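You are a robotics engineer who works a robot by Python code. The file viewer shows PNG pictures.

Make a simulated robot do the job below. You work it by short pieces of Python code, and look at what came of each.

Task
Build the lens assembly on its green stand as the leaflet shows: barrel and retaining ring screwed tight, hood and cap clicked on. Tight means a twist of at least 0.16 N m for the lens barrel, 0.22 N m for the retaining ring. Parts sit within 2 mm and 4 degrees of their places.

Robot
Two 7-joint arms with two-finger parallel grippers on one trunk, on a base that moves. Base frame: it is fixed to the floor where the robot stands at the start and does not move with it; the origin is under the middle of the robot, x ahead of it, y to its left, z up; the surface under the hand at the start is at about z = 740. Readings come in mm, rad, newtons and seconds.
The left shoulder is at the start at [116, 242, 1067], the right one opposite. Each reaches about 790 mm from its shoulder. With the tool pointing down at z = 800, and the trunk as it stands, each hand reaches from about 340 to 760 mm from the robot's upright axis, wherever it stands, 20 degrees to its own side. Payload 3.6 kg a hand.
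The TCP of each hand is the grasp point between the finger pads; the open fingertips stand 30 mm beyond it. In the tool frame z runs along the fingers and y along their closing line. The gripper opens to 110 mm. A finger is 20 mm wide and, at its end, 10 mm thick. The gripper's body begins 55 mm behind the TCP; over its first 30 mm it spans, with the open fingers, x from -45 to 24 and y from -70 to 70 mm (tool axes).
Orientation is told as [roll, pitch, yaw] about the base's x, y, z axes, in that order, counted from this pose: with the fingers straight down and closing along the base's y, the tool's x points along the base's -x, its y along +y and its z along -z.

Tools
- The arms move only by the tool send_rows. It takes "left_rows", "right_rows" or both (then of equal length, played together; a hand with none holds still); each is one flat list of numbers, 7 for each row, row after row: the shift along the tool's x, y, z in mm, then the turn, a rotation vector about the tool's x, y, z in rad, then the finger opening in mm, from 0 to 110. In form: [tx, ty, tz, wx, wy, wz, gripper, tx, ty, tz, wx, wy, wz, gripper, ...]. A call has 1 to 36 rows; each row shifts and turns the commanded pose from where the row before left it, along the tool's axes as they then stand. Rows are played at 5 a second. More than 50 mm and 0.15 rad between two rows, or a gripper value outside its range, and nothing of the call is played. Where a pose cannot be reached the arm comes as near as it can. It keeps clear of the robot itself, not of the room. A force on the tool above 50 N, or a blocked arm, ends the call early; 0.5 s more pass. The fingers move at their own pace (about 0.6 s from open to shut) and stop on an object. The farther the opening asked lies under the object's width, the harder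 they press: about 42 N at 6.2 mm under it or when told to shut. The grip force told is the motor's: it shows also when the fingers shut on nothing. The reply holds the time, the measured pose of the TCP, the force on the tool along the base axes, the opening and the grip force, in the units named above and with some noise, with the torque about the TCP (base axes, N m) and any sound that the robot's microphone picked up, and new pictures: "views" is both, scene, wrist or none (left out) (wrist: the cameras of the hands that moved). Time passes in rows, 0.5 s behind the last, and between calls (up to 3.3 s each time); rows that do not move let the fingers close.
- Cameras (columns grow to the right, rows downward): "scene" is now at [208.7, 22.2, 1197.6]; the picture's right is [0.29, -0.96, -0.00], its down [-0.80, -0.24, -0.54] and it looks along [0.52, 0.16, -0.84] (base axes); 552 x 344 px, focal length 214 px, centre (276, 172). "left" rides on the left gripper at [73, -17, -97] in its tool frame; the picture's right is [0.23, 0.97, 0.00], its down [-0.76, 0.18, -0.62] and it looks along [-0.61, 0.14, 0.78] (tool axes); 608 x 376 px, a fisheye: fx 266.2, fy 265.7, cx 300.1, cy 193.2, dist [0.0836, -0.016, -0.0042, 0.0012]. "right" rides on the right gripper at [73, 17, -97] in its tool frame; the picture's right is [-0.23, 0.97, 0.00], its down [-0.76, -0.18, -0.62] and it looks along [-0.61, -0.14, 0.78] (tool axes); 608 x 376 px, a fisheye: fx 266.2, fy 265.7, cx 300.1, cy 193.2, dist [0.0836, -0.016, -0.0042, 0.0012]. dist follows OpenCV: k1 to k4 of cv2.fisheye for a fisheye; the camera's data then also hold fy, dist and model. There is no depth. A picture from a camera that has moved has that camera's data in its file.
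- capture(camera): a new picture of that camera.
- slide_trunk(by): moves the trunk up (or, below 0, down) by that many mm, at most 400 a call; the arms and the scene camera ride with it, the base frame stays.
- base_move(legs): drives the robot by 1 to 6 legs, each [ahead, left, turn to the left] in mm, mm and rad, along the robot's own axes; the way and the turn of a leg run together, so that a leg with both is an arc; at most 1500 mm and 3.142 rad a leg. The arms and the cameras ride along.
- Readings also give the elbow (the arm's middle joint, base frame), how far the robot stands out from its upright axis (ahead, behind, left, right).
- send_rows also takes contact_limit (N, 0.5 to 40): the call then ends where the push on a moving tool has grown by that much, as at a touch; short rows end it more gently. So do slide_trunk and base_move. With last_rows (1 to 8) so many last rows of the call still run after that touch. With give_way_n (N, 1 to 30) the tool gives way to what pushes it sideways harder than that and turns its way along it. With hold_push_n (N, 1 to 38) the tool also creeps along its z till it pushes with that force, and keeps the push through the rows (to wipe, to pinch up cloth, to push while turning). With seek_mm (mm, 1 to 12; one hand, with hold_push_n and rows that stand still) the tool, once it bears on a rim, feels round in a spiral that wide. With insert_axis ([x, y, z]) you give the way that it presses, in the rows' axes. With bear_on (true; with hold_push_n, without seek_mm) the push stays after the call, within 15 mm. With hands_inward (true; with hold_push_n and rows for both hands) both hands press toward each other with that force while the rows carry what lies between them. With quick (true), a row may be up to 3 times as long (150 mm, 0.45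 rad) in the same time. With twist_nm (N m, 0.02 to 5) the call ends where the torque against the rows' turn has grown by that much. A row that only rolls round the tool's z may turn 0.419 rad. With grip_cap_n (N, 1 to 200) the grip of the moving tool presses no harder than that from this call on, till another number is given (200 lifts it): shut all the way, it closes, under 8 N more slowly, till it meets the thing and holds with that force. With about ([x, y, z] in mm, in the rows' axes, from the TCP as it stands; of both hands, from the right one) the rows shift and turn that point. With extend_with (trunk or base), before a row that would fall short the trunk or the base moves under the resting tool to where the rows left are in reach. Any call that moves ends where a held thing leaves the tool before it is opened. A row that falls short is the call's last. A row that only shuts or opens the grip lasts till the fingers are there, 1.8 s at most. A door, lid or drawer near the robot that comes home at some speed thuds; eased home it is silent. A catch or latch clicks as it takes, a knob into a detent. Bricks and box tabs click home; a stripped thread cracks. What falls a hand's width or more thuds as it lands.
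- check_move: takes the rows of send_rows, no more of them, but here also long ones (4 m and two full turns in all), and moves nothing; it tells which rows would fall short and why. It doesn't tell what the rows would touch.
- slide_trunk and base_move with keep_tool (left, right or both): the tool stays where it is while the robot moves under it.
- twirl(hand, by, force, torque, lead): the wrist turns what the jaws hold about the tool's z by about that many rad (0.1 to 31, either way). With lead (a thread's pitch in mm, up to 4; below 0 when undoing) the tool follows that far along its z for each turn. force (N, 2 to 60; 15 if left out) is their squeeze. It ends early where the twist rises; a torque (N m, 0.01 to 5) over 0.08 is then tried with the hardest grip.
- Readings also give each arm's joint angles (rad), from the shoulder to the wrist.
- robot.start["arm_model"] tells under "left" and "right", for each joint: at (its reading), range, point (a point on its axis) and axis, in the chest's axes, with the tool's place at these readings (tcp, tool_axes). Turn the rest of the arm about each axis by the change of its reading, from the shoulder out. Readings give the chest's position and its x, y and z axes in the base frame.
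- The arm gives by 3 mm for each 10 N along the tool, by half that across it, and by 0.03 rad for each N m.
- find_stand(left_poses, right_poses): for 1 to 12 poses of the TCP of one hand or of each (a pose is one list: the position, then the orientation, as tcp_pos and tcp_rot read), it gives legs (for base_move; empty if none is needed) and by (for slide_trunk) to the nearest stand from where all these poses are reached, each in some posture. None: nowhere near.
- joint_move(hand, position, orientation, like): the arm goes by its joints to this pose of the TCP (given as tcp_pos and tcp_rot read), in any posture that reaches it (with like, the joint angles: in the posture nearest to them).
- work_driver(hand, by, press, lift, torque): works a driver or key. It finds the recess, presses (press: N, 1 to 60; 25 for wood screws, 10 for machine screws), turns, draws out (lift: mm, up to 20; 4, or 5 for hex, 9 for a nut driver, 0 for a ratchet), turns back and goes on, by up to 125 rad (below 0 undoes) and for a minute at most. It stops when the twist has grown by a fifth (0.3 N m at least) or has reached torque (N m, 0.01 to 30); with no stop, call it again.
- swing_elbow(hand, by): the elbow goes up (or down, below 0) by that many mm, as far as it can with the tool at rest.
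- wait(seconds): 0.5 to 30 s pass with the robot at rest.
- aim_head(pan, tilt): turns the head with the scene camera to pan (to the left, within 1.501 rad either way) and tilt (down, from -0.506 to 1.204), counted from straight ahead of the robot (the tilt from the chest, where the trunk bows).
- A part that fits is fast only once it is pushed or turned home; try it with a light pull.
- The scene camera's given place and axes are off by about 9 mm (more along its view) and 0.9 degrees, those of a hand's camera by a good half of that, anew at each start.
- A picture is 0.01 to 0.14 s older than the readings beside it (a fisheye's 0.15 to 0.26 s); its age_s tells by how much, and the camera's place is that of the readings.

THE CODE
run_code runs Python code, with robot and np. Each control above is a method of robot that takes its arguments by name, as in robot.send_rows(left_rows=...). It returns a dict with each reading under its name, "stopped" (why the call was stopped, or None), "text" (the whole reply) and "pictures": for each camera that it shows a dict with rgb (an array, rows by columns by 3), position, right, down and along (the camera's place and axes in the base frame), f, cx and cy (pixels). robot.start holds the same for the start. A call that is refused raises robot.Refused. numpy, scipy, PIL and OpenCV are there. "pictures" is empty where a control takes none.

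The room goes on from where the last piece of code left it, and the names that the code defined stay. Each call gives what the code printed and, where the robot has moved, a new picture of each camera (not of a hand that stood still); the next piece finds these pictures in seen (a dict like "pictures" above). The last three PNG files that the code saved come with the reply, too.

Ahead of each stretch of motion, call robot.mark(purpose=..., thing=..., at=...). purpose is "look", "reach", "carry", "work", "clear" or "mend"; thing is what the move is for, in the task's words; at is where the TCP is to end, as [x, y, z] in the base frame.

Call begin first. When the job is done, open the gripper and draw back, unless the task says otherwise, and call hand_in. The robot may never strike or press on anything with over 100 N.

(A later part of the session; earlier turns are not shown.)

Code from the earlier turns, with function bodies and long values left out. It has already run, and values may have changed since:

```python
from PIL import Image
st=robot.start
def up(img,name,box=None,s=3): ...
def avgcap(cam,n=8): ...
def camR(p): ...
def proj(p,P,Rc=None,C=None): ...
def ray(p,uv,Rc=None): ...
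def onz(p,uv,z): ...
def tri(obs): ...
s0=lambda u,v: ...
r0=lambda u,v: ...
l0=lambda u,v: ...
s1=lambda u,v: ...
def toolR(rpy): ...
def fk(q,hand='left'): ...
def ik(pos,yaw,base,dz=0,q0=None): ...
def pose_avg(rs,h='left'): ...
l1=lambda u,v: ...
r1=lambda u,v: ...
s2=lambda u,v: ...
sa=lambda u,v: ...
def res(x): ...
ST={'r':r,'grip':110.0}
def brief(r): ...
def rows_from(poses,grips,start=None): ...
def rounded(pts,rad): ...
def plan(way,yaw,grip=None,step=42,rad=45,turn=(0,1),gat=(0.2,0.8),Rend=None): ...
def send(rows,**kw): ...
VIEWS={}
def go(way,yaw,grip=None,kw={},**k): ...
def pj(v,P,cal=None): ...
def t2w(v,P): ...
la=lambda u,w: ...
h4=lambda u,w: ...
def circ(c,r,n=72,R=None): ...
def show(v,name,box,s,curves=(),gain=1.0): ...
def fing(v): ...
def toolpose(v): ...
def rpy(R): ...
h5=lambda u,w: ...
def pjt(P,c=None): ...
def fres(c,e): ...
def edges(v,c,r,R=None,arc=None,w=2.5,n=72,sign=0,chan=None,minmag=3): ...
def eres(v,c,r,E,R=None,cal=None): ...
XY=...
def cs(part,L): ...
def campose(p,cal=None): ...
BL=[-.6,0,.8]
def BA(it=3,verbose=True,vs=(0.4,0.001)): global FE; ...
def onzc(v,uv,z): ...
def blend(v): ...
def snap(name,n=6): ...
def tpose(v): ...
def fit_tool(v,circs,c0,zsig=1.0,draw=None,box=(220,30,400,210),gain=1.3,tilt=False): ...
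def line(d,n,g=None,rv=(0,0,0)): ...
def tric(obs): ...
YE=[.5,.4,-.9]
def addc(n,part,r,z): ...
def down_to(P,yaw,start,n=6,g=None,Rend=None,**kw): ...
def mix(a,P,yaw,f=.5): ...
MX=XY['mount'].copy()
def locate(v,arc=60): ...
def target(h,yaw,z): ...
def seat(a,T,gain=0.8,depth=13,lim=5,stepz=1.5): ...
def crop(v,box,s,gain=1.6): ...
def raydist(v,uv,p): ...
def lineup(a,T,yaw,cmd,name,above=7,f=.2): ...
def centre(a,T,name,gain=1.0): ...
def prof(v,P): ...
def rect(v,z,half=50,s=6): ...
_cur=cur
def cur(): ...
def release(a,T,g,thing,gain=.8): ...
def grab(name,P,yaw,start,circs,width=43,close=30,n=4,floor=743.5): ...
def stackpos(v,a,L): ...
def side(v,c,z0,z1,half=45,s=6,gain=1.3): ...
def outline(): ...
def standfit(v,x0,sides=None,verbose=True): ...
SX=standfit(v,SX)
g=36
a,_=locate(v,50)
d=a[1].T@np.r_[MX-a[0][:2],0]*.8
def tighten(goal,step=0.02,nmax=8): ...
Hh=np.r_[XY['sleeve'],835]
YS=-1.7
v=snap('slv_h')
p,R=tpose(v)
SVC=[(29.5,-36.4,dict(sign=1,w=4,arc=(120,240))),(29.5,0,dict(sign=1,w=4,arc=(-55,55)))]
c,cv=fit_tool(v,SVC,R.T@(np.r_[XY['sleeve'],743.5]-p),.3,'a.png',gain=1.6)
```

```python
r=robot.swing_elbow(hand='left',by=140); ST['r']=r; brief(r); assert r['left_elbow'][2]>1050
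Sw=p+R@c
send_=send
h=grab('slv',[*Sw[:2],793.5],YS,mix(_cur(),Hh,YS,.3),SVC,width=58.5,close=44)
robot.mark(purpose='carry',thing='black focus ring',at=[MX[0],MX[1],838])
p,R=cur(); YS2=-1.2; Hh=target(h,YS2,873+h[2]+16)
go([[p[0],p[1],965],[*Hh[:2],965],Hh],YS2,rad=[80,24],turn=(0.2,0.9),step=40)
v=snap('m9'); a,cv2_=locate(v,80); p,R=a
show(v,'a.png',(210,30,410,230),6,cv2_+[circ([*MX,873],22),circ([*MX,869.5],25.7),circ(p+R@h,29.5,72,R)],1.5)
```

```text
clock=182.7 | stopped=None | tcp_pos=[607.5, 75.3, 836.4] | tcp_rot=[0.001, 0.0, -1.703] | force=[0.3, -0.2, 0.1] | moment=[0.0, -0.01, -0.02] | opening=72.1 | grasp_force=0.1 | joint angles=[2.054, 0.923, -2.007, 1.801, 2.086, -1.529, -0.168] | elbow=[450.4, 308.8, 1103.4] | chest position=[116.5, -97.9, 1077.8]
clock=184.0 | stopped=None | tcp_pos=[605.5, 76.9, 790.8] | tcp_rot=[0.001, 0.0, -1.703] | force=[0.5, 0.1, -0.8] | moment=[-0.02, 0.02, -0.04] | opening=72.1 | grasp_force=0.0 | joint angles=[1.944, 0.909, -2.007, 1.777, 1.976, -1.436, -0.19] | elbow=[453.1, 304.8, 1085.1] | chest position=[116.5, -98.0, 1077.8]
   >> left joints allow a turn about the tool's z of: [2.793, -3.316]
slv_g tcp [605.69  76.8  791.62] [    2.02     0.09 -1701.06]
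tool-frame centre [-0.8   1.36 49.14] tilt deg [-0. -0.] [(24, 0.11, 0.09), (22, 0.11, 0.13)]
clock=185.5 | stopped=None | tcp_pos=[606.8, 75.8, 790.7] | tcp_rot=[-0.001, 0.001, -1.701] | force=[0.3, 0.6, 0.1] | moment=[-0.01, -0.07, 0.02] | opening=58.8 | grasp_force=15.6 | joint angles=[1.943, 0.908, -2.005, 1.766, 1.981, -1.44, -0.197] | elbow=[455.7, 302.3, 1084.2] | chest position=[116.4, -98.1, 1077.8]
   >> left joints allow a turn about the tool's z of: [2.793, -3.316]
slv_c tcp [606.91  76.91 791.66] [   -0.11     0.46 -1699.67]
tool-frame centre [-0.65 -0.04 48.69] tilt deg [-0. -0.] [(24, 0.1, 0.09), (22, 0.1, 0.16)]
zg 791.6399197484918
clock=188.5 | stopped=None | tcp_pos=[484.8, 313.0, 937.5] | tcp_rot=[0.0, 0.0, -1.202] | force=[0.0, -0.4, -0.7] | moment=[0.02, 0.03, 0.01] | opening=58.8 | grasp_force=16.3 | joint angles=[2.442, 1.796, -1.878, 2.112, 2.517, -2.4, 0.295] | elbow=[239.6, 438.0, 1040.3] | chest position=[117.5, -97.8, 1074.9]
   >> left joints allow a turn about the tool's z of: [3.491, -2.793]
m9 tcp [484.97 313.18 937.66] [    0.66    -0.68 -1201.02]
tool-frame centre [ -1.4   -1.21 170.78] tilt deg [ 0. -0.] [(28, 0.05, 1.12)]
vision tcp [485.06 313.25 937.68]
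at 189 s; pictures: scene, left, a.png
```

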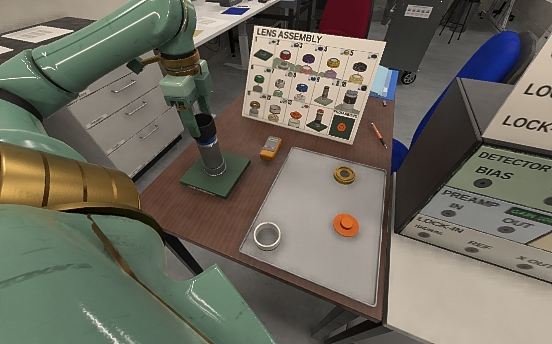

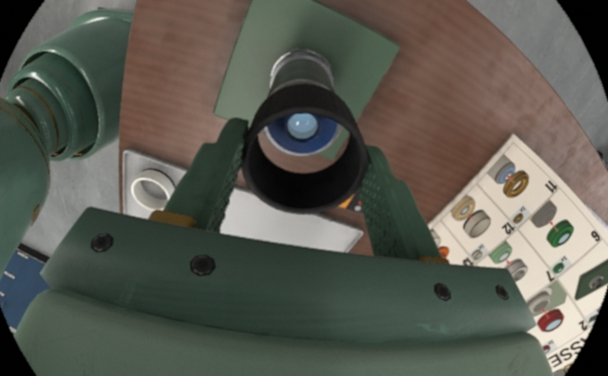

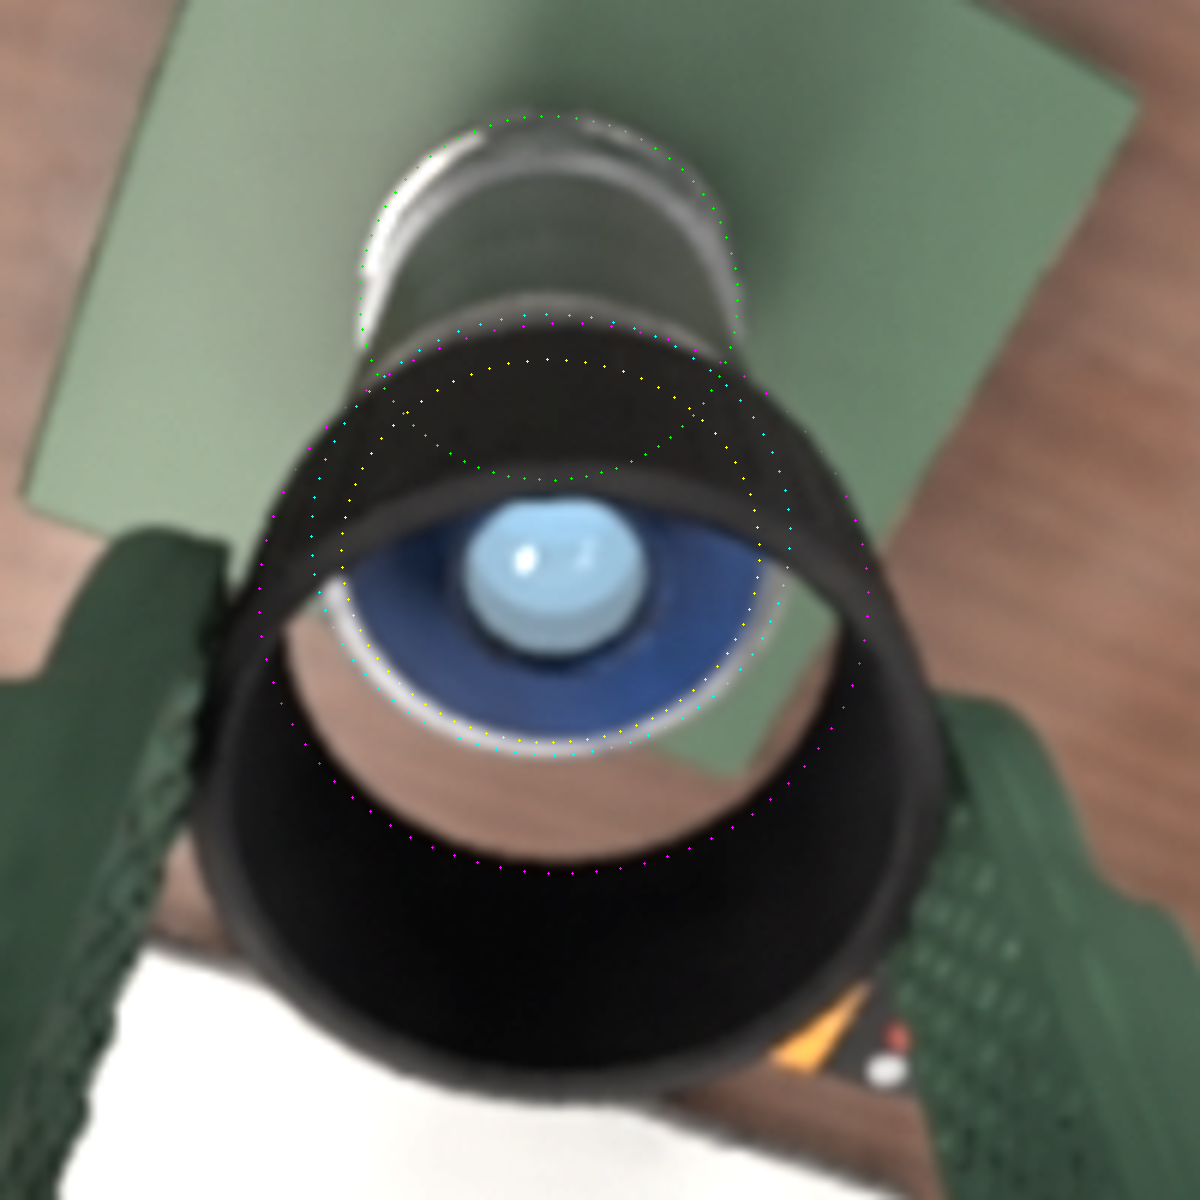

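```python
TOPC=[(21.9,0,dict(sign=-1,chan=BL,w=3.5,arc=(115,245))),(9.3,-4.7,dict(sign=-1,w=3.5,arc=(60,300)))]
def locate2(v):
    p,R=tpose(v); m,cv=fit_tool(v,TOPC,R.T@(np.r_[MX,873]-p),0.3)
    p2=np.r_[MX,873]-R@m; print('vision tcp',p2); return (p2,R),cv
a,_=locate2(v); T=target(h,YS2,869.5+h[2])
down_to(T+[0,0,6],YS2,mix(a,Hh,YS2,.2),n=3)
v=snap('m9b'); a,_=locate2(v); print('to go',T-a[0])
d=a[1].T@np.r_[(T-a[0])[:2],0]*.7; g=ST['grip']; dd=a[1].T@np.array([0,0,-5.])
send([d[0],d[1],2,0,0,0,g]+[0,0,2,0,0,0,g]*4+(list(dd)+[0,0,0,g])*14+[0,0,2,0,0,0,g]*8,contact_limit=6)
v=snap('m9c'); print('bottom',v['tcp'][0][2]-h[2])
```

```text
tool-frame centre [-0.69 -0.68 64.65] tilt deg [-0. -0.] [(16, -2.52, 0.86), (48, 0.34, 0.15)]
vision tcp [484.91 312.36 937.65]
clock=189.4 | stopped=None | tcp_pos=[483.0, 312.1, 923.7] | tcp_rot=[0.0, 0.0, -1.195] | force=[-0.5, 0.1, -0.8] | moment=[-0.01, 0.01, -0.02] | opening=58.8 | grasp_force=15.9 | joint angles=[2.44, 1.812, -1.916, 2.126, 2.452, -2.344, 0.26] | elbow=[235.8, 440.9, 1037.2] | chest position=[117.4, -97.7, 1074.9]
   >> left joints allow a turn about the tool's z of: [3.491, -2.793]
m9b tcp [482.77 311.35 924.78] [   -0.04    -1.09 -1194.32]
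tool-frame centre [-0.93  1.03 51.78] tilt deg [ 0. -0.] [(17, -1.89, 0.85), (48, 0.4, 0.15)]
vision tcp [483.26 311.98 924.78]
to go [ 1.13  0.08 -6.58]
clock=195.0 | stopped=stopped in row 25 (left hand): the force on the tool changed by as much as was asked; the commanded pose now lies on the row's line, as far along as the tool got | tcp_pos=[485.7, 312.5, 838.0] | tcp_rot=[0.002, 0.0, -1.195] | force=[2.3, 1.3, 2.0] | moment=[0.03, 0.0, 0.06] | opening=58.8 | grasp_force=16.4 | joint angles=[2.388, 1.85, -2.157, 2.126, 2.054, -1.953, 0.003] | elbow=[224.9, 438.7, 1022.8] | chest position=[117.7, -97.8, 1074.6]
   >> left joints allow a turn about the tool's z of: [3.142, -2.967]
   >> stopped in row 25 (left hand): the force on the tool changed by as much as was asked; the commanded pose now lies on the row's line, as far along as the tool got
m9c tcp [485.13 312.1  837.83] [    2.32    -1.44 -1194.72]
bottom 789.1356248610215
at 195 s; pictures: scene, left
```

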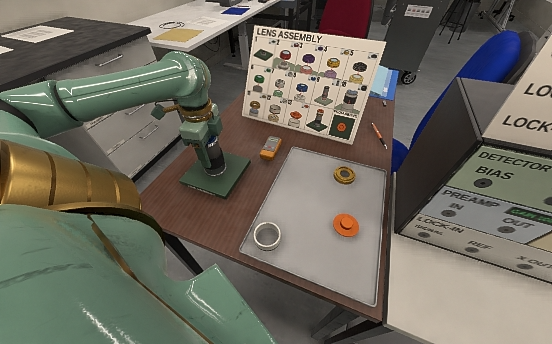

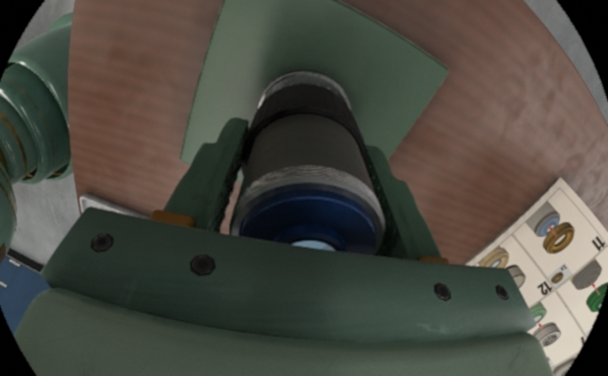

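```python
robot.mark(purpose='clear',thing='black focus ring',at=[485,312,838])
send([0,0,0,0,0,0,72])
robot.mark(purpose='reach',thing='retaining ring',at=[*XY['gold'],776])
p,R=cur(); Hh=np.r_[XY['gold'],822]; YG=0.1
go([[p[0],p[1],945],[*Hh[:2],920],Hh],YG,rad=[22,60],turn=(0.1,0.9),step=42)
v=snap('gld_h'); p,R=tpose(v)
GLC=[(29.6,-11.3,dict(sign=-1,chan=YE,w=4,arc=(115,245))),(13.3,-10.9,dict(sign=1,chan=YE,w=4))]
c,cv=fit_tool(v,GLC,R.T@(np.r_[XY['gold'],743.5]-p),.3,'a.png',gain=1.1); print(p+R@c)
S3=avgcap('scene'); S3['cam']='scene'; Image.fromarray(np.hstack([side(S3,MX,745,905),side(S3,MX,745,905,gain=2.5)])).save('b.png')
```

```text
clock=195.7 | stopped=None | tcp_pos=[483.3, 312.1, 838.0] | tcp_rot=[0.0, 0.0, -1.195] | force=[-0.3, -1.0, 0.8] | moment=[0.0, -0.02, -0.01] | opening=72.7 | grasp_force=0.2 | joint angles=[2.388, 1.852, -2.157, 2.128, 2.054, -1.953, 0.003] | elbow=[223.7, 438.1, 1023.8] | chest position=[117.6, -97.8, 1074.6]
   >> left_mean force: [0.83, 0.35, 0.52]
   >> right_mean force: [0.12, 0.07, -0.04]
   >> left joints allow a turn about the tool's z of: [3.142, -2.967]
clock=199.1 | stopped=None | tcp_pos=[660.3, -10.6, 823.0] | tcp_rot=[-0.003, 0.005, 0.098] | force=[0.8, -0.2, 0.4] | moment=[0.0, 0.0, -0.03] | opening=72.7 | grasp_force=0.0 | joint angles=[1.957, 0.6, -1.937, 1.436, 2.162, -1.529, 1.587] | elbow=[497.2, 211.5, 1089.9] | chest position=[118.1, -99.1, 1073.4]
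   >> left joints allow a turn about the tool's z of: [4.887, -1.745]
gld_h tcp [660.53 -11.61 822.5 ] [-2.85  4.97 97.3 ]
tool-frame centre [-1.96 -0.43 77.9 ] tilt deg [-0. -0.] [(26, -0.25, 0.13), (72, -0.01, 0.2)]
[662.16 -12.11 744.59]
at 199 s; pictures: scene, left, a.png, b.png
```

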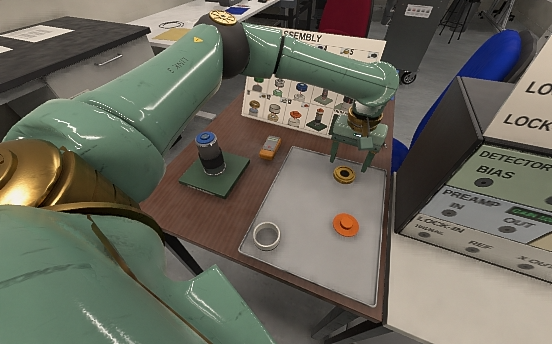

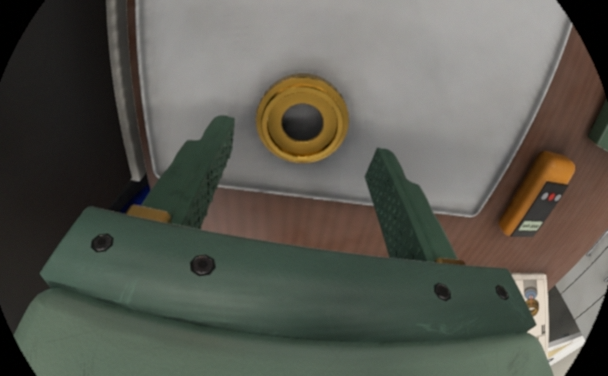

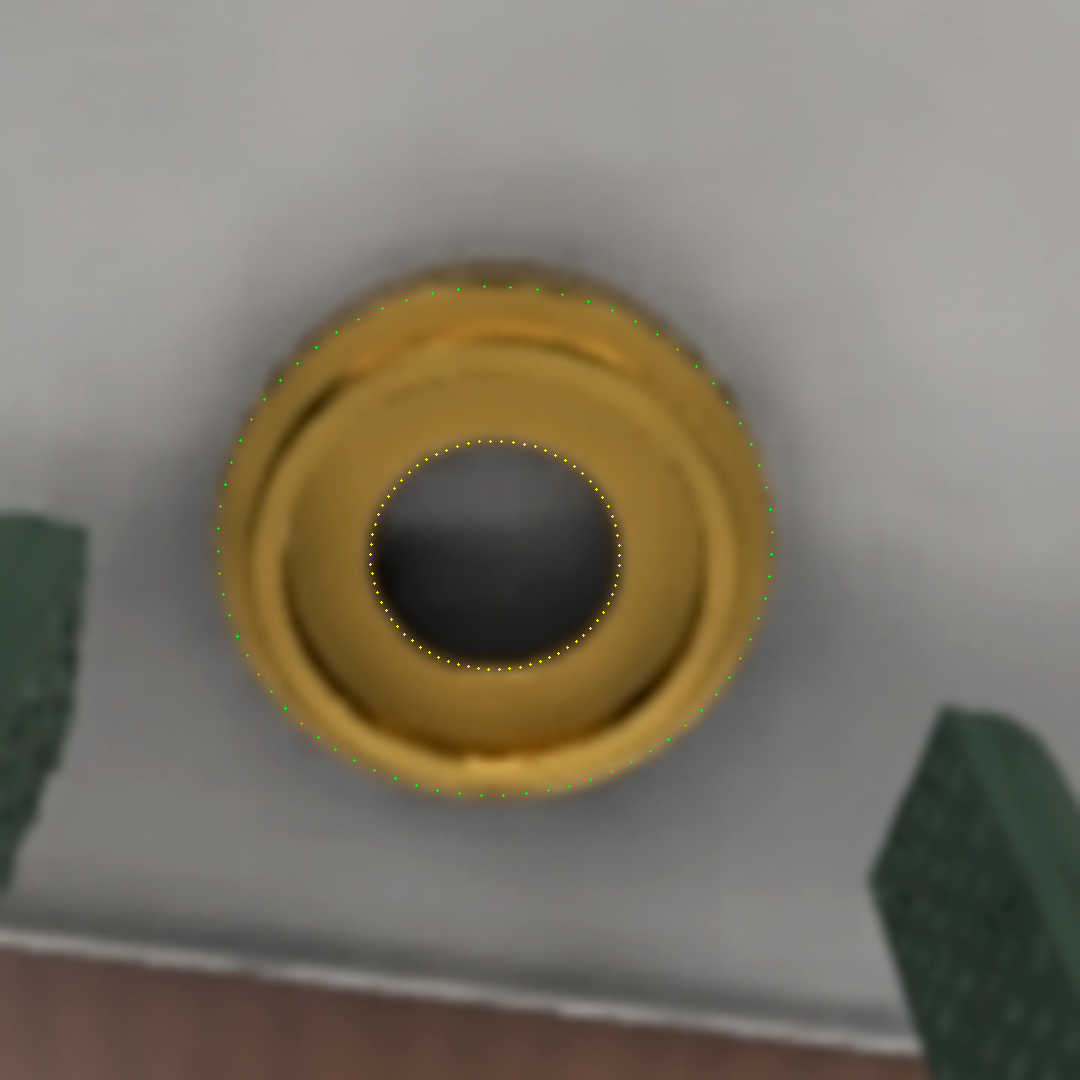

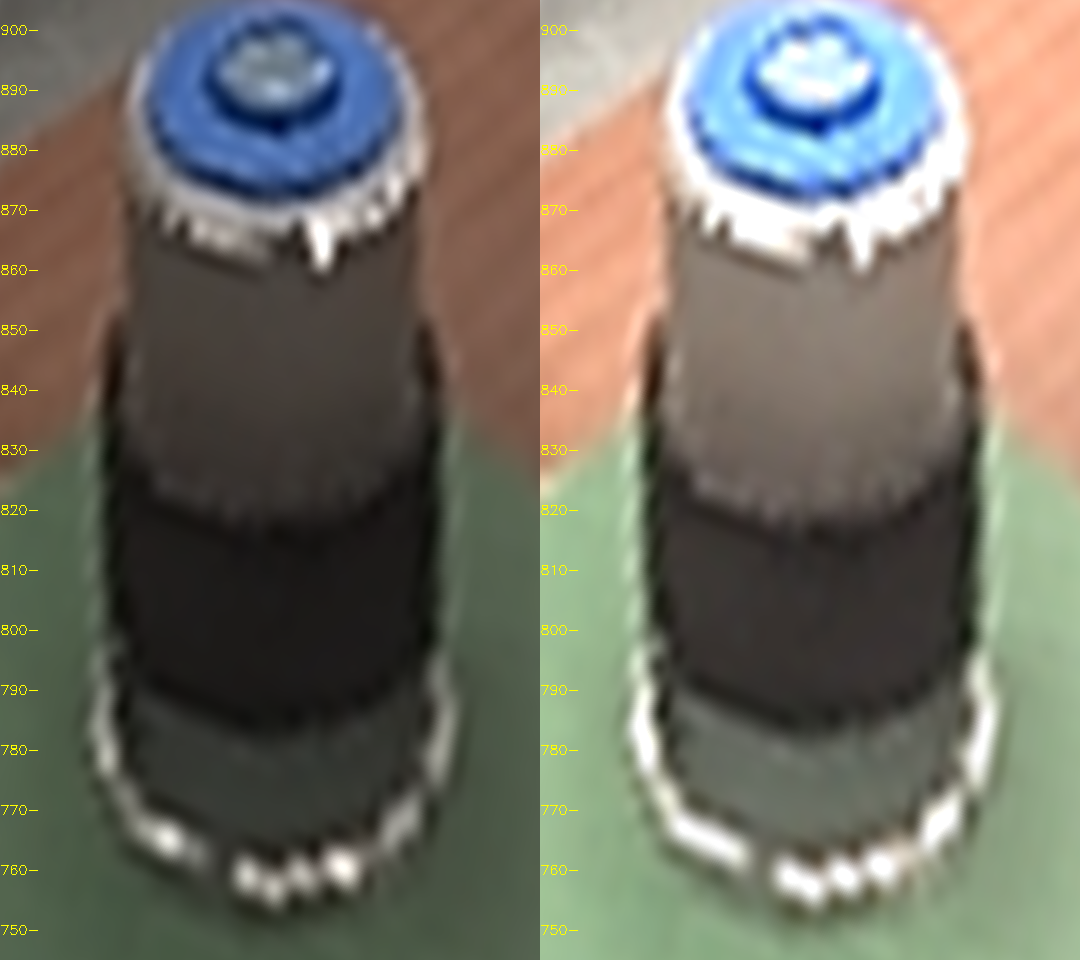

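```python
h=grab('gld',[662.4,-12.05,776],YG,mix((p,R),Hh,YG,.3),GLC,width=59,close=44)
robot.mark(purpose='carry',thing='retaining ring',at=[MX[0],MX[1],900])
p,R=cur(); YG2=1.2; Hh=target(h,YG2,888+h[2])
go([[p[0],p[1],950],[*Hh[:2],950],Hh],YG2,rad=[90,26],turn=(0.15,0.92),step=40)
v=snap('m10'); p,R=tpose(v)
h,cv=fit_tool(v,GLC,h,.2); sx=standfit(v,SX)
show(v,'a.png',(210,30,410,230),6,cv+[circ([*MX,766.9],30.8),circ([*MX,877.7],9.3),circ([*MX,869.5],25.7),circ([*MX,824.5],29.5)],1.5)
```

```text
clock=200.3 | stopped=None | tcp_pos=[662.4, -12.9, 776.3] | tcp_rot=[0.0, -0.002, 0.098] | force=[0.3, 1.1, -0.7] | moment=[0.03, -0.01, -0.01] | opening=72.7 | grasp_force=0.0 | joint angles=[1.861, 0.574, -1.941, 1.388, 2.068, -1.447, 1.555] | elbow=[500.2, 208.8, 1060.9] | chest position=[118.1, -99.1, 1073.4]
   >> left joints allow a turn about the tool's z of: [4.712, -1.745]
gld_g tcp [662.5  -12.93 776.2 ] [ 0.1  -2.31 98.76]
tool-frame centre [-0.11  0.37 32.4 ] tilt deg [-0. -0.] [(26, -0.01, 0.17), (72, -0.08, 0.26)]
clock=201.7 | stopped=None | tcp_pos=[663.2, -13.6, 776.6] | tcp_rot=[0.0, 0.0, 0.098] | force=[-1.4, 0.8, 2.5] | moment=[-0.06, 0.0, -0.04] | opening=59.2 | grasp_force=16.1 | joint angles=[1.859, 0.571, -1.939, 1.382, 2.073, -1.45, 1.553] | elbow=[499.1, 204.3, 1063.1] | chest position=[117.8, -99.1, 1073.4]
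   >> left_mean force: [0.05, 0.43, 0.7]
   >> right_mean force: [0.1, -0.03, -0.04]
   >> left joints allow a turn about the tool's z of: [4.712, -1.745]
gld_c tcp [662.67 -13.69 777.5 ] [ 1.76 -0.91 97.82]
tool-frame centre [ 0.11 -0.02 32.07] tilt deg [-0. -0.] [(26, -0.1, 0.17), (72, -0.1, 0.25)]
zg 776.8473990693294
clock=205.3 | stopped=None | tcp_pos=[484.3, 312.5, 918.6] | tcp_rot=[0.002, -0.003, 1.198] | force=[0.0, -0.3, -1.3] | moment=[0.06, 0.0, -0.01] | opening=59.2 | grasp_force=16.5 | joint angles=[2.372, 1.81, -1.881, 2.126, 2.407, -2.286, 2.611] | elbow=[235.6, 439.6, 1038.1] | chest position=[117.9, -97.4, 1076.1]
   >> left joints allow a turn about the tool's z of: [5.934, -0.349]
m10 tcp [483.92 312.65 918.35] [   2.23   -3.87 1199.52]
tool-frame centre [ 0.33 -0.18 31.97] tilt deg [-0. -0.] [(26, 0.25, 0.28), (72, -0.2, 0.29)]
stand [485.06 311.99] turn deg 9.81 half 74.8 47
at 205 s; pictures: scene, left, a.png
```

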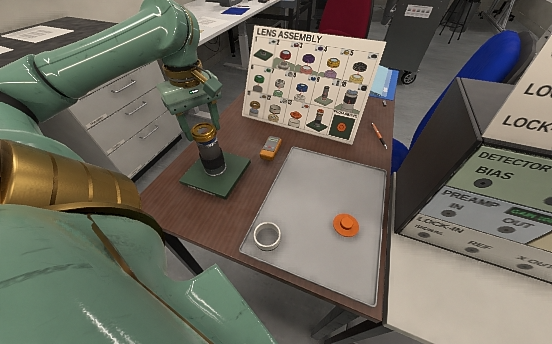

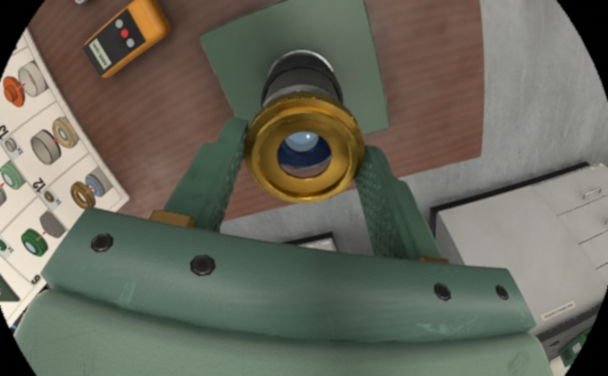

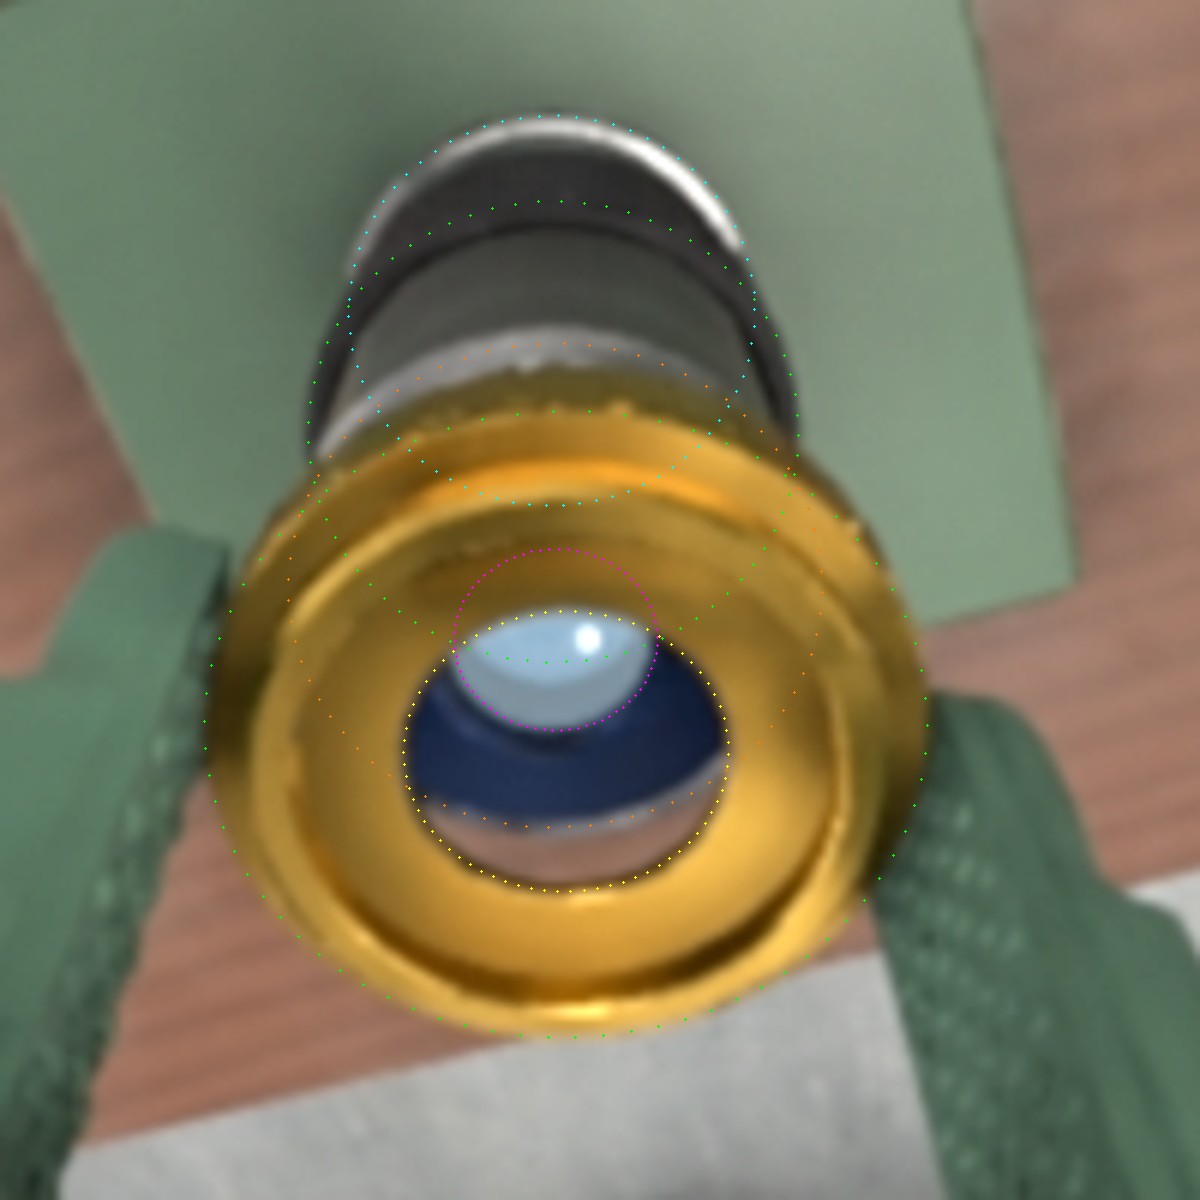

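```python
def locate3(v):
    a,_=locate(v,60); sx=standfit(v,SX); p,R=tpose(v); p2=p.copy(); p2[:2]+=MX+[.15,0]-sx[:2]
    q=a[0]*.65+p2*.35; print('blend',q); return q,R
a=locate3(v); T=target(h,YG2,869.5+h[2])
down_to(T+[0,0,6],YG2,mix(a,Hh,YG2,.2),n=3)
v=snap('m10b'); a=locate3(v); print('to go',T-a[0])
seat(a,T,gain=.7,depth=16,lim=6)
v=snap('m10c'); a=locate3(v); print('off',T-a[0]); fit_tool(v,GLC,h,.2)
show(v,'a.png',(210,30,410,230),5,[],1.5)
```

```text
tool-frame centre [  0.94  -1.82 151.42] tilt deg [0. 0.] [(24, 0.01, 0.25)]
vision tcp [483.34 312.31 918.33]
stand [485.06 311.99] turn deg 9.81 half 74.8 47
blend [483.43 312.24 918.33]
clock=206.2 | stopped=None | tcp_pos=[484.5, 311.3, 906.9] | tcp_rot=[-0.004, 0.004, 1.199] | force=[0.2, -0.6, -1.2] | moment=[-0.02, -0.06, -0.02] | opening=59.2 | grasp_force=16.5 | joint angles=[2.372, 1.819, -1.916, 2.126, 2.351, -2.229, 2.566] | elbow=[233.1, 442.3, 1035.2] | chest position=[117.7, -97.3, 1076.1]
   >> left joints allow a turn about the tool's z of: [5.76, -0.524]
m10b tcp [484.73 311.54 907.94] [  -3.41    2.46 1198.43]
tool-frame centre [  1.22  -0.31 141.03] tilt deg [0. 0.] [(24, 0.0, 0.18)]
vision tcp [484.42 313.19 907.92]
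stand [485.02 309.85] turn deg 9.82 half 75.0 46
blend [484.43 313.17 907.93]
to go [ 0.1  -1.35 -6.46]
clock=208.1 | stopped=stopped in row 7 (left hand): the force on the tool changed by as much as was asked; the commanded pose now lies on the row's line, as far along as the tool got | tcp_pos=[484.7, 311.0, 900.8] | tcp_rot=[-0.004, 0.004, 1.199] | force=[-1.8, -0.5, -1.3] | moment=[-0.01, 0.02, 0.02] | opening=58.7 | grasp_force=15.8 | joint angles=[2.363, 1.82, -1.929, 2.128, 2.325, -2.201, 2.55] | elbow=[232.2, 441.3, 1034.9] | chest position=[117.5, -97.4, 1076.1]
   >> left joints allow a turn about the tool's z of: [5.76, -0.524]
   >> stopped in row 7 (left hand): the force on the tool changed by as much as was asked; the commanded pose now lies on the row's line, as far along as the tool got
m10c tcp [485.02 311.17 901.36] [  -3.09    2.98 1200.02]
tool-frame centre [ -0.02   0.12 134.45] tilt deg [0. 0.] [(24, 0.0, 0.11)]
vision tcp [484.44 311.9  901.35]
stand [485.07 310.98] turn deg 9.68 half 74.9 46
blend [484.52 311.81 901.35]
off [0.01 0.   0.11]
tool-frame centre [ 0.44 -0.13 32.44] tilt deg [-0.  0.] [(26, 0.1, 0.34), (72, 0.1, 0.28)]
at 208 s; pictures: scene, left, a.png
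```

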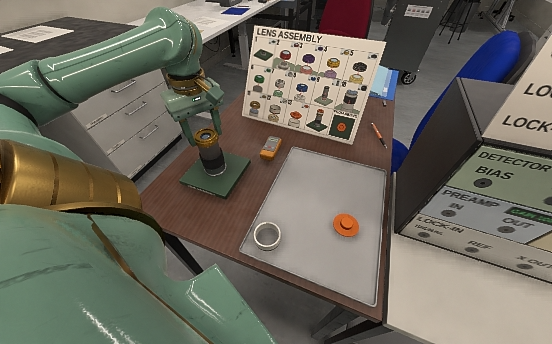

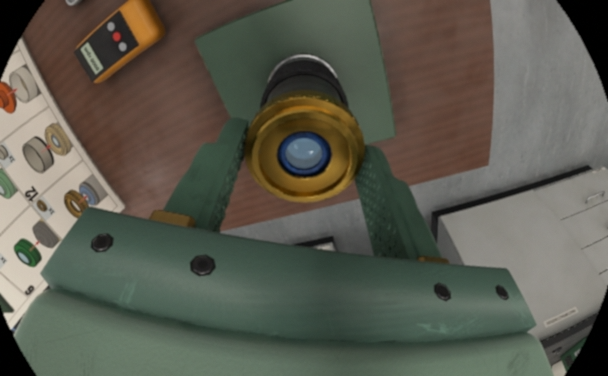

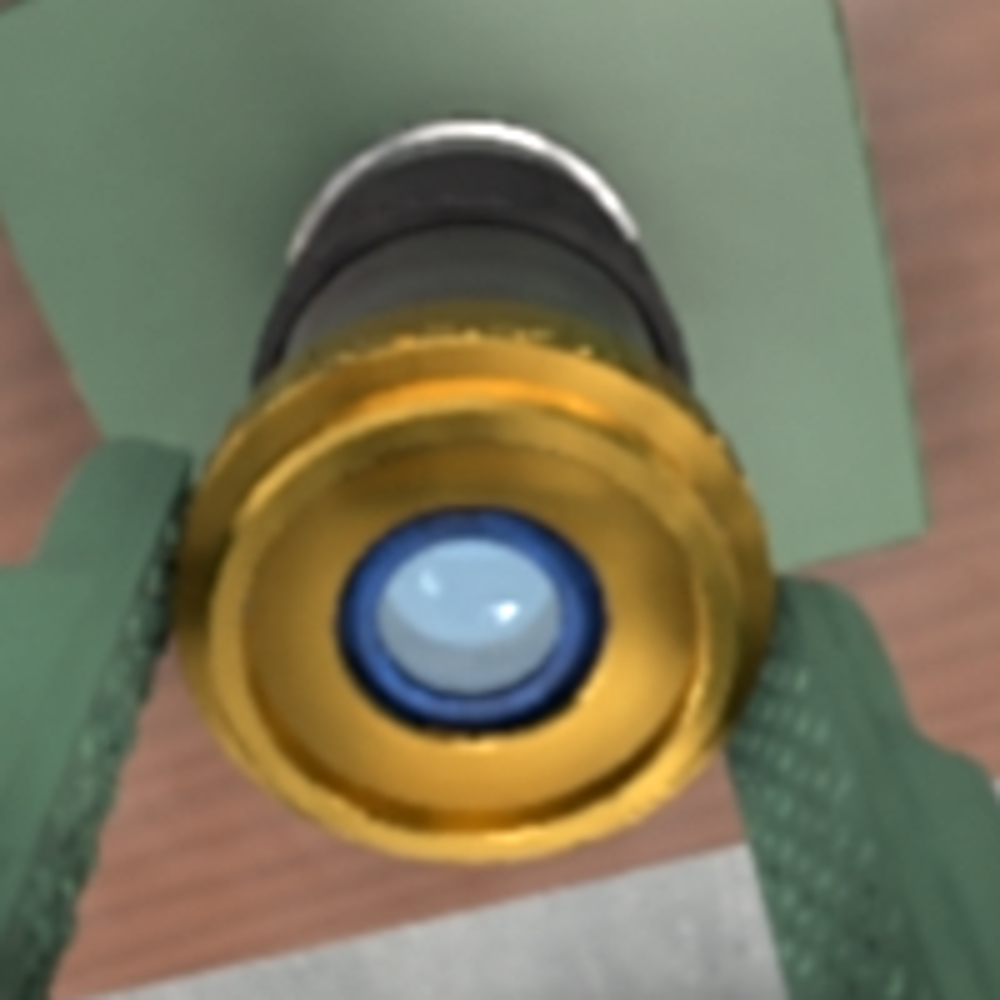

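```python
robot.mark(purpose='work',thing='retaining ring',at=[484.6,311.5,897])
g=44
r=send([0,0,0,0,0,0.1,g]+[0,0,0,0,0,0.22,g]*24+[0,0,0,0,0,0.14,g]+[0,0,0,0,0,0.04,g],hold_push_n=4,twist_nm=0.13)
v=snap('m10d'); a=locate3(v); fit_tool(v,GLC,h,.2); p,R=a
LG=[(9.3,0,dict(sign=-1,w=4))]
for k in ('m10c','m10d'): fit_tool(VIEWS[k],LG,[0,0,VIEWS[k]['tcp'][0][2]-877.7],3)
show(v,'a.png',(210,30,410,230),5,[],1.5)
```

```text
clock=213.9 | stopped=None | tcp_pos=[486.2, 310.0, 900.0] | tcp_rot=[-0.003, -0.002, 1.922] | force=[-1.6, -0.7, 1.0] | moment=[0.01, -0.04, -0.01] | opening=58.3 | grasp_force=14.3 | joint angles=[2.501, 1.833, -2.044, 2.133, 2.339, -2.264, -2.967] | elbow=[232.4, 439.9, 1025.7] | chest position=[116.9, -98.5, 1076.4]
   >> left joints allow a turn about the tool's z of: [0.175, -6.109]
m10d tcp [485.29 310.66 900.34] [  -2.06   -2.98 1921.55]
tool-frame centre [ -0.59  -0.12 133.43] tilt deg [-0.  0.] [(24, 0.01, 0.19)]
vision tcp [484.56 310.38 900.32]
stand [484.82 311.94] turn deg 9.27 half 74.9 49
blend [484.79 310.3  900.33]
tool-frame centre [-0.62 -0.12 32.14] tilt deg [0. 0.] [(26, 0.05, 0.69), (72, 0.2, 0.26)]
tool-frame centre [ 6.39 -1.67  9.92] tilt deg [0. 0.] [(71, -0.05, 1.04)]
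tool-frame centre [-3.82  0.34 28.19] tilt deg [0. 0.] [(72, 0.01, 0.24)]
at 214 s; pictures: scene, left, a.png
```

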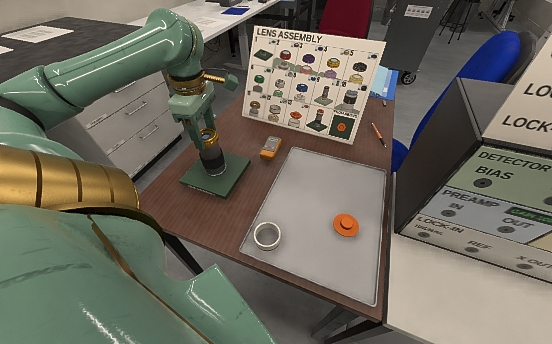

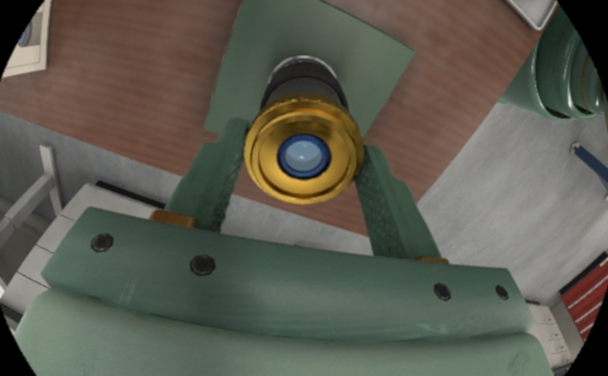

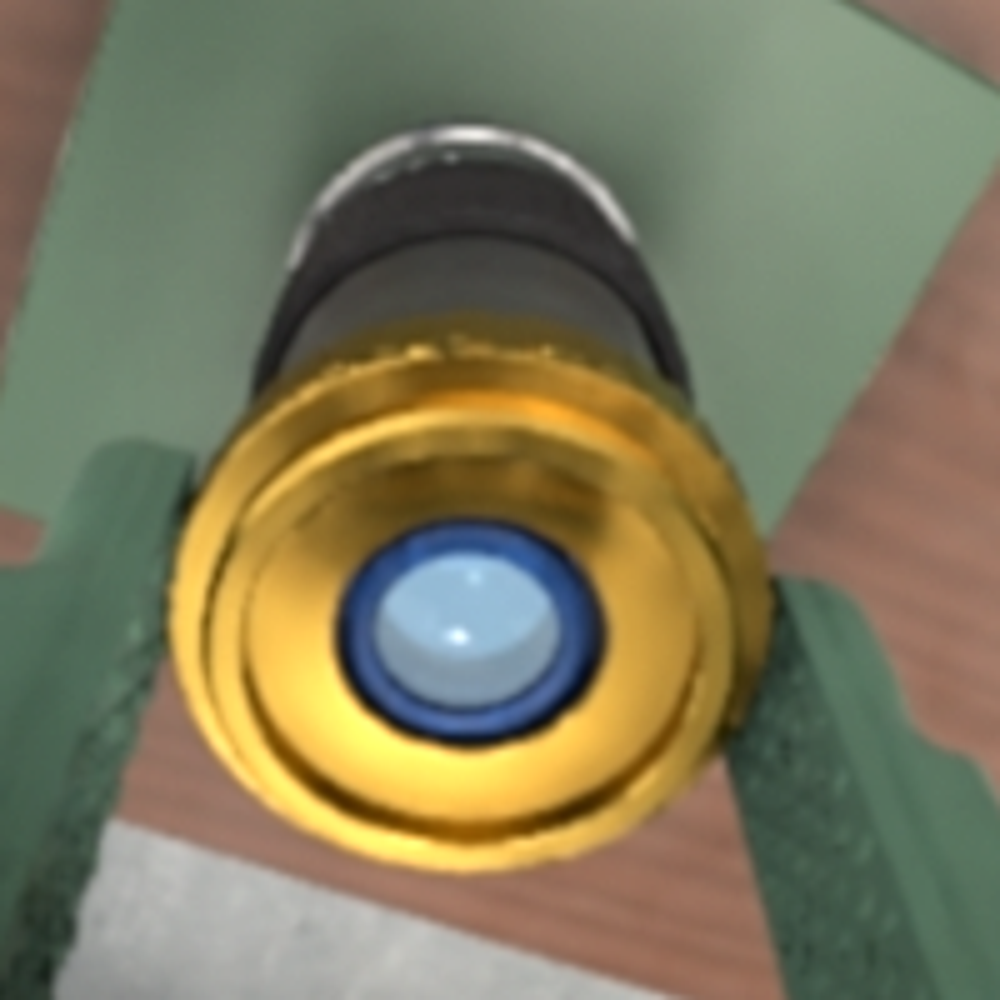

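```python
def stroke(name,a):
    d=a[1].T@np.r_[MX-a[0][:2],0]*.6
    send([0,0,0,0,0,0,68]+[d[0],d[1],0,0,0,-0.15,68]+[0,0,0,0,0,-0.41,68]*12+[0,0,0,0,0,-0.38,68]+[0,0,0,0,0,-0.1,68])
    send([0,0,0,0,0,0,44])
    r=send([0,0,0,0,0,0.1,44]+[0,0,0,0,0,0.2,44]*26+[0,0,0,0,0,0.17,44]+[0,0,0,0,0,0.05,44],hold_push_n=4,twist_nm=0.13)
    v=snap(name); a=locate3(v); c,_=fit_tool(v,GLC,[0,0,32.3],1); print('ring bottom',a[0][2]-c[2]); return a,r
for i in range(2):
    a,r=stroke('m10s%d'%i,a)
    if r['stopped']: break
show(VIEWS['m10s%d'%i],'a.png',(210,30,410,230),5,[],1.3)
```

```text
clock=217.9 | stopped=None | tcp_pos=[485.8, 311.2, 898.2] | tcp_rot=[-0.002, 0.002, 1.191] | force=[0.0, 0.0, 0.0] | moment=[0.02, -0.01, -0.02] | opening=68.3 | grasp_force=0.0 | joint angles=[1.834, 1.799, -1.503, 2.128, 2.258, -1.984, 2.419] | elbow=[228.4, 442.6, 1072.9] | chest position=[117.1, -98.5, 1076.6]
   >> left joints allow a turn about the tool's z of: [5.585, -0.524]
clock=218.9 | stopped=None | tcp_pos=[486.3, 311.6, 898.9] | tcp_rot=[-0.001, 0.002, 1.191] | force=[-2.3, 0.6, -0.3] | moment=[0.01, -0.02, 0.01] | opening=58.4 | grasp_force=16.3 | joint angles=[1.831, 1.799, -1.503, 2.128, 2.258, -1.986, 2.419] | elbow=[228.4, 442.6, 1072.9] | chest position=[116.9, -98.4, 1076.6]
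   >> left_mean force: [-1.06, 0.62, -0.05]
   >> right_mean force: [-0.05, 0.09, 0.09]
   >> left joints allow a turn about the tool's z of: [5.585, -0.524]
clock=225.1 | stopped=None | tcp_pos=[485.0, 311.8, 896.4] | tcp_rot=[0.002, 0.001, 1.957] | force=[-5.7, 3.0, 4.8] | moment=[0.08, 0.1, 0.0] | opening=58.3 | grasp_force=15.2 | joint angles=[2.234, 1.81, -1.841, 2.126, 2.288, -2.126, -3.023] | elbow=[228.5, 440.9, 1046.5] | chest position=[117.4, -98.7, 1075.6]
   >> left joints allow a turn about the tool's z of: [0.0, -6.109]
m10s0 tcp [484.5  312.89 897.09] [   2.38    0.94 1957.59]
tool-frame centre [  0.6   -0.47 130.18] tilt deg [0. 0.] [(24, 0.0, 0.12)]
vision tcp [484.16 312.05 897.08]
stand [484.52 312.54] turn deg 9.26 half 75.0 47
blend [484.36 311.96 897.09]
tool-frame centre [ 0.59  0.   30.08] tilt deg [ 0. -0.] [(26, -0.2, 0.35), (72, 0.1, 0.29)]
ring bottom 867.0026998025161
clock=229.8 | stopped=None | tcp_pos=[486.7, 310.7, 897.3] | tcp_rot=[-0.003, 0.006, 1.224] | force=[-0.9, 0.1, -0.7] | moment=[-0.01, 0.0, 0.02] | opening=68.1 | grasp_force=0.0 | joint angles=[1.609, 1.806, -1.325, 2.124, 2.241, -1.895, 2.4] | elbow=[228.5, 443.0, 1086.8] | chest position=[117.1, -97.7, 1075.5]
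   >> left joints allow a turn about the tool's z of: [5.585, -0.698]
clock=230.8 | stopped=None | tcp_pos=[486.3, 311.4, 896.5] | tcp_rot=[-0.003, -0.001, 1.22] | force=[-1.9, -0.2, 0.4] | moment=[-0.03, 0.03, -0.09] | opening=58.6 | grasp_force=16.8 | joint angles=[1.609, 1.812, -1.326, 2.131, 2.232, -1.888, 2.393] | elbow=[226.2, 442.4, 1086.6] | chest position=[117.0, -97.6, 1075.5]
   >> left_mean force: [-1.34, -0.19, -0.05]
   >> right_mean force: [-0.02, -0.14, 0.13]
   >> left joints allow a turn about the tool's z of: [5.585, -0.698]
clock=236.9 | stopped=None | tcp_pos=[486.2, 311.3, 894.8] | tcp_rot=[0.003, -0.002, 1.986] | force=[-4.7, 0.8, 3.5] | moment=[0.07, 0.05, 0.03] | opening=58.4 | grasp_force=15.0 | joint angles=[2.093, 1.801, -1.735, 2.126, 2.265, -2.066, -3.025] | elbow=[229.5, 442.9, 1055.5] | chest position=[115.8, -97.7, 1074.8]
   >> left joints allow a turn about the tool's z of: [0.0, -6.109]
m10s1 tcp [485.11 311.28 895.17] [   3.01   -3.71 1986.21]
tool-frame centre [  1.03  -0.63 128.26] tilt deg [0. 0.] [(24, -0.09, 0.18)]
vision tcp [484.14 311.86 895.17]
stand [484.97 311.19] turn deg 9.16 half 75.2 48
blend [484.4  311.74 895.17]
tool-frame centre [ 0.75 -0.05 28.14] tilt deg [0. 0.] [(26, -0.09, 0.54), (72, 0.0, 0.27)]
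ring bottom 867.0325439508025
at 237 s; pictures: scene, left, a.png
```

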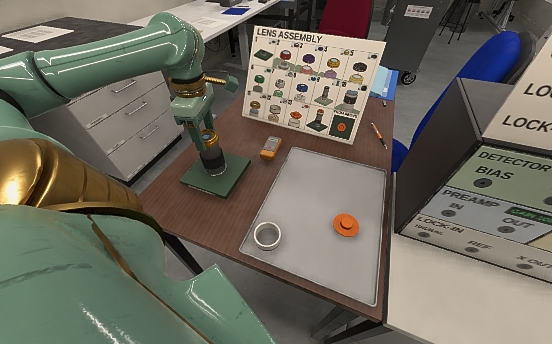

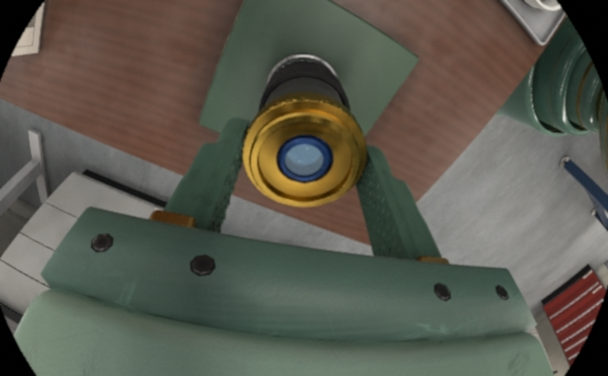

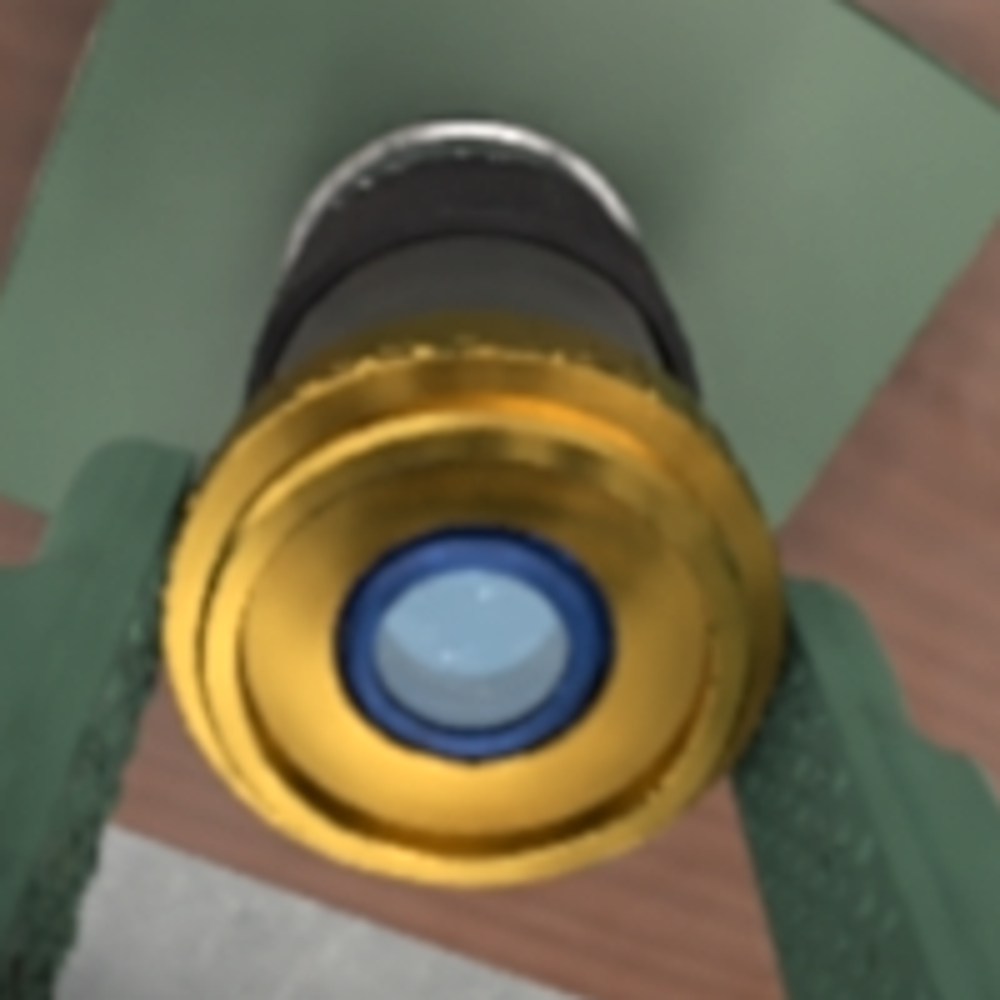

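```python
d=a[1].T@np.array([-0.7,0.2,0])
send([0,0,-1,0,0,0,68]+[d[0],d[1],0,0,0,-0.15,68]+[0,0,0,0,0,-0.41,68]*11+[0,0,0,0,0,-0.3,68]+[0,0,0,0,0,-0.1,68])
send([0,0,0,0,0,0,44],grip_cap_n=22)
r=send([0,0,0,0,0,0.07,44]+[0,0,0,0,0,0.14,44]*34+[0,0,0,0,0,0.05,44],hold_push_n=4,twist_nm=0.13)
v=snap('m10t'); a=locate3(v); c,_=fit_tool(v,GLC,[0,0,29],1); print('ring bottom',a[0][2]-c[2])
```

```text
clock=240.4 | stopped=None | tcp_pos=[486.2, 311.2, 893.4] | tcp_rot=[0.002, 0.001, 0.765] | force=[0.5, 0.5, -1.0] | moment=[0.01, 0.01, -0.01] | opening=68.5 | grasp_force=0.0 | joint angles=[1.641, 1.803, -1.36, 2.128, 2.232, -1.902, 1.948] | elbow=[229.3, 441.7, 1087.0] | chest position=[117.5, -97.5, 1074.9]
   >> left joints allow a turn about the tool's z of: [5.061, -1.047]
clock=241.1 | stopped=None | tcp_pos=[485.7, 311.5, 893.7] | tcp_rot=[0.005, 0.002, 0.755] | force=[0.9, 1.2, 1.9] | moment=[0.0, -0.03, 0.0] | opening=58.8 | grasp_force=19.2 | joint angles=[1.641, 1.805, -1.358, 2.129, 2.232, -1.904, 1.943] | elbow=[229.3, 441.7, 1087.0] | chest position=[117.5, -97.4, 1074.9]
   >> left_mean force: [0.65, 0.42, 0.41]
   >> right_mean force: [0.08, -0.14, -0.07]
   >> left joints allow a turn about the tool's z of: [5.061, -1.047]
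clock=245.9 | stopped=stopped in row 20 (left hand): the torque grew by the amount asked; the commanded pose is now the measured one | tcp_pos=[485.4, 310.4, 892.5] | tcp_rot=[0.0, 0.0, -1.798] | force=[-0.8, 0.2, 1.7] | moment=[-0.01, -0.03, -0.09] | opening=58.3 | grasp_force=20.1 | joint angles=[1.689, 1.805, -1.401, 2.135, 2.229, -1.911, -0.607] | elbow=[228.7, 440.8, 1080.4] | chest position=[117.3, -97.6, 1074.9]
   >> left joints allow a turn about the tool's z of: [2.443, -3.665]
   >> stopped in row 20 (left hand): the torque grew by the amount asked; the commanded pose is now the measured one
m10t tcp [485.03 309.78 892.94] [    0.41    -0.41 -1797.22]
tool-frame centre [  0.69  -0.09 126.01] tilt deg [0. 0.] [(24, -0.02, 0.47)]
vision tcp [484.47 310.81 892.91]
stand [485.06 309.75] turn deg 9.75 half 74.9 43
blend [484.55 311.04 892.92]
tool-frame centre [ 0.57 -0.09 26.61] tilt deg [-0. -0.] [(26, -0.25, 0.31), (72, 0.19, 0.23)]
ring bottom 866.3073131038357
at 246 s; pictures: scene, left
```

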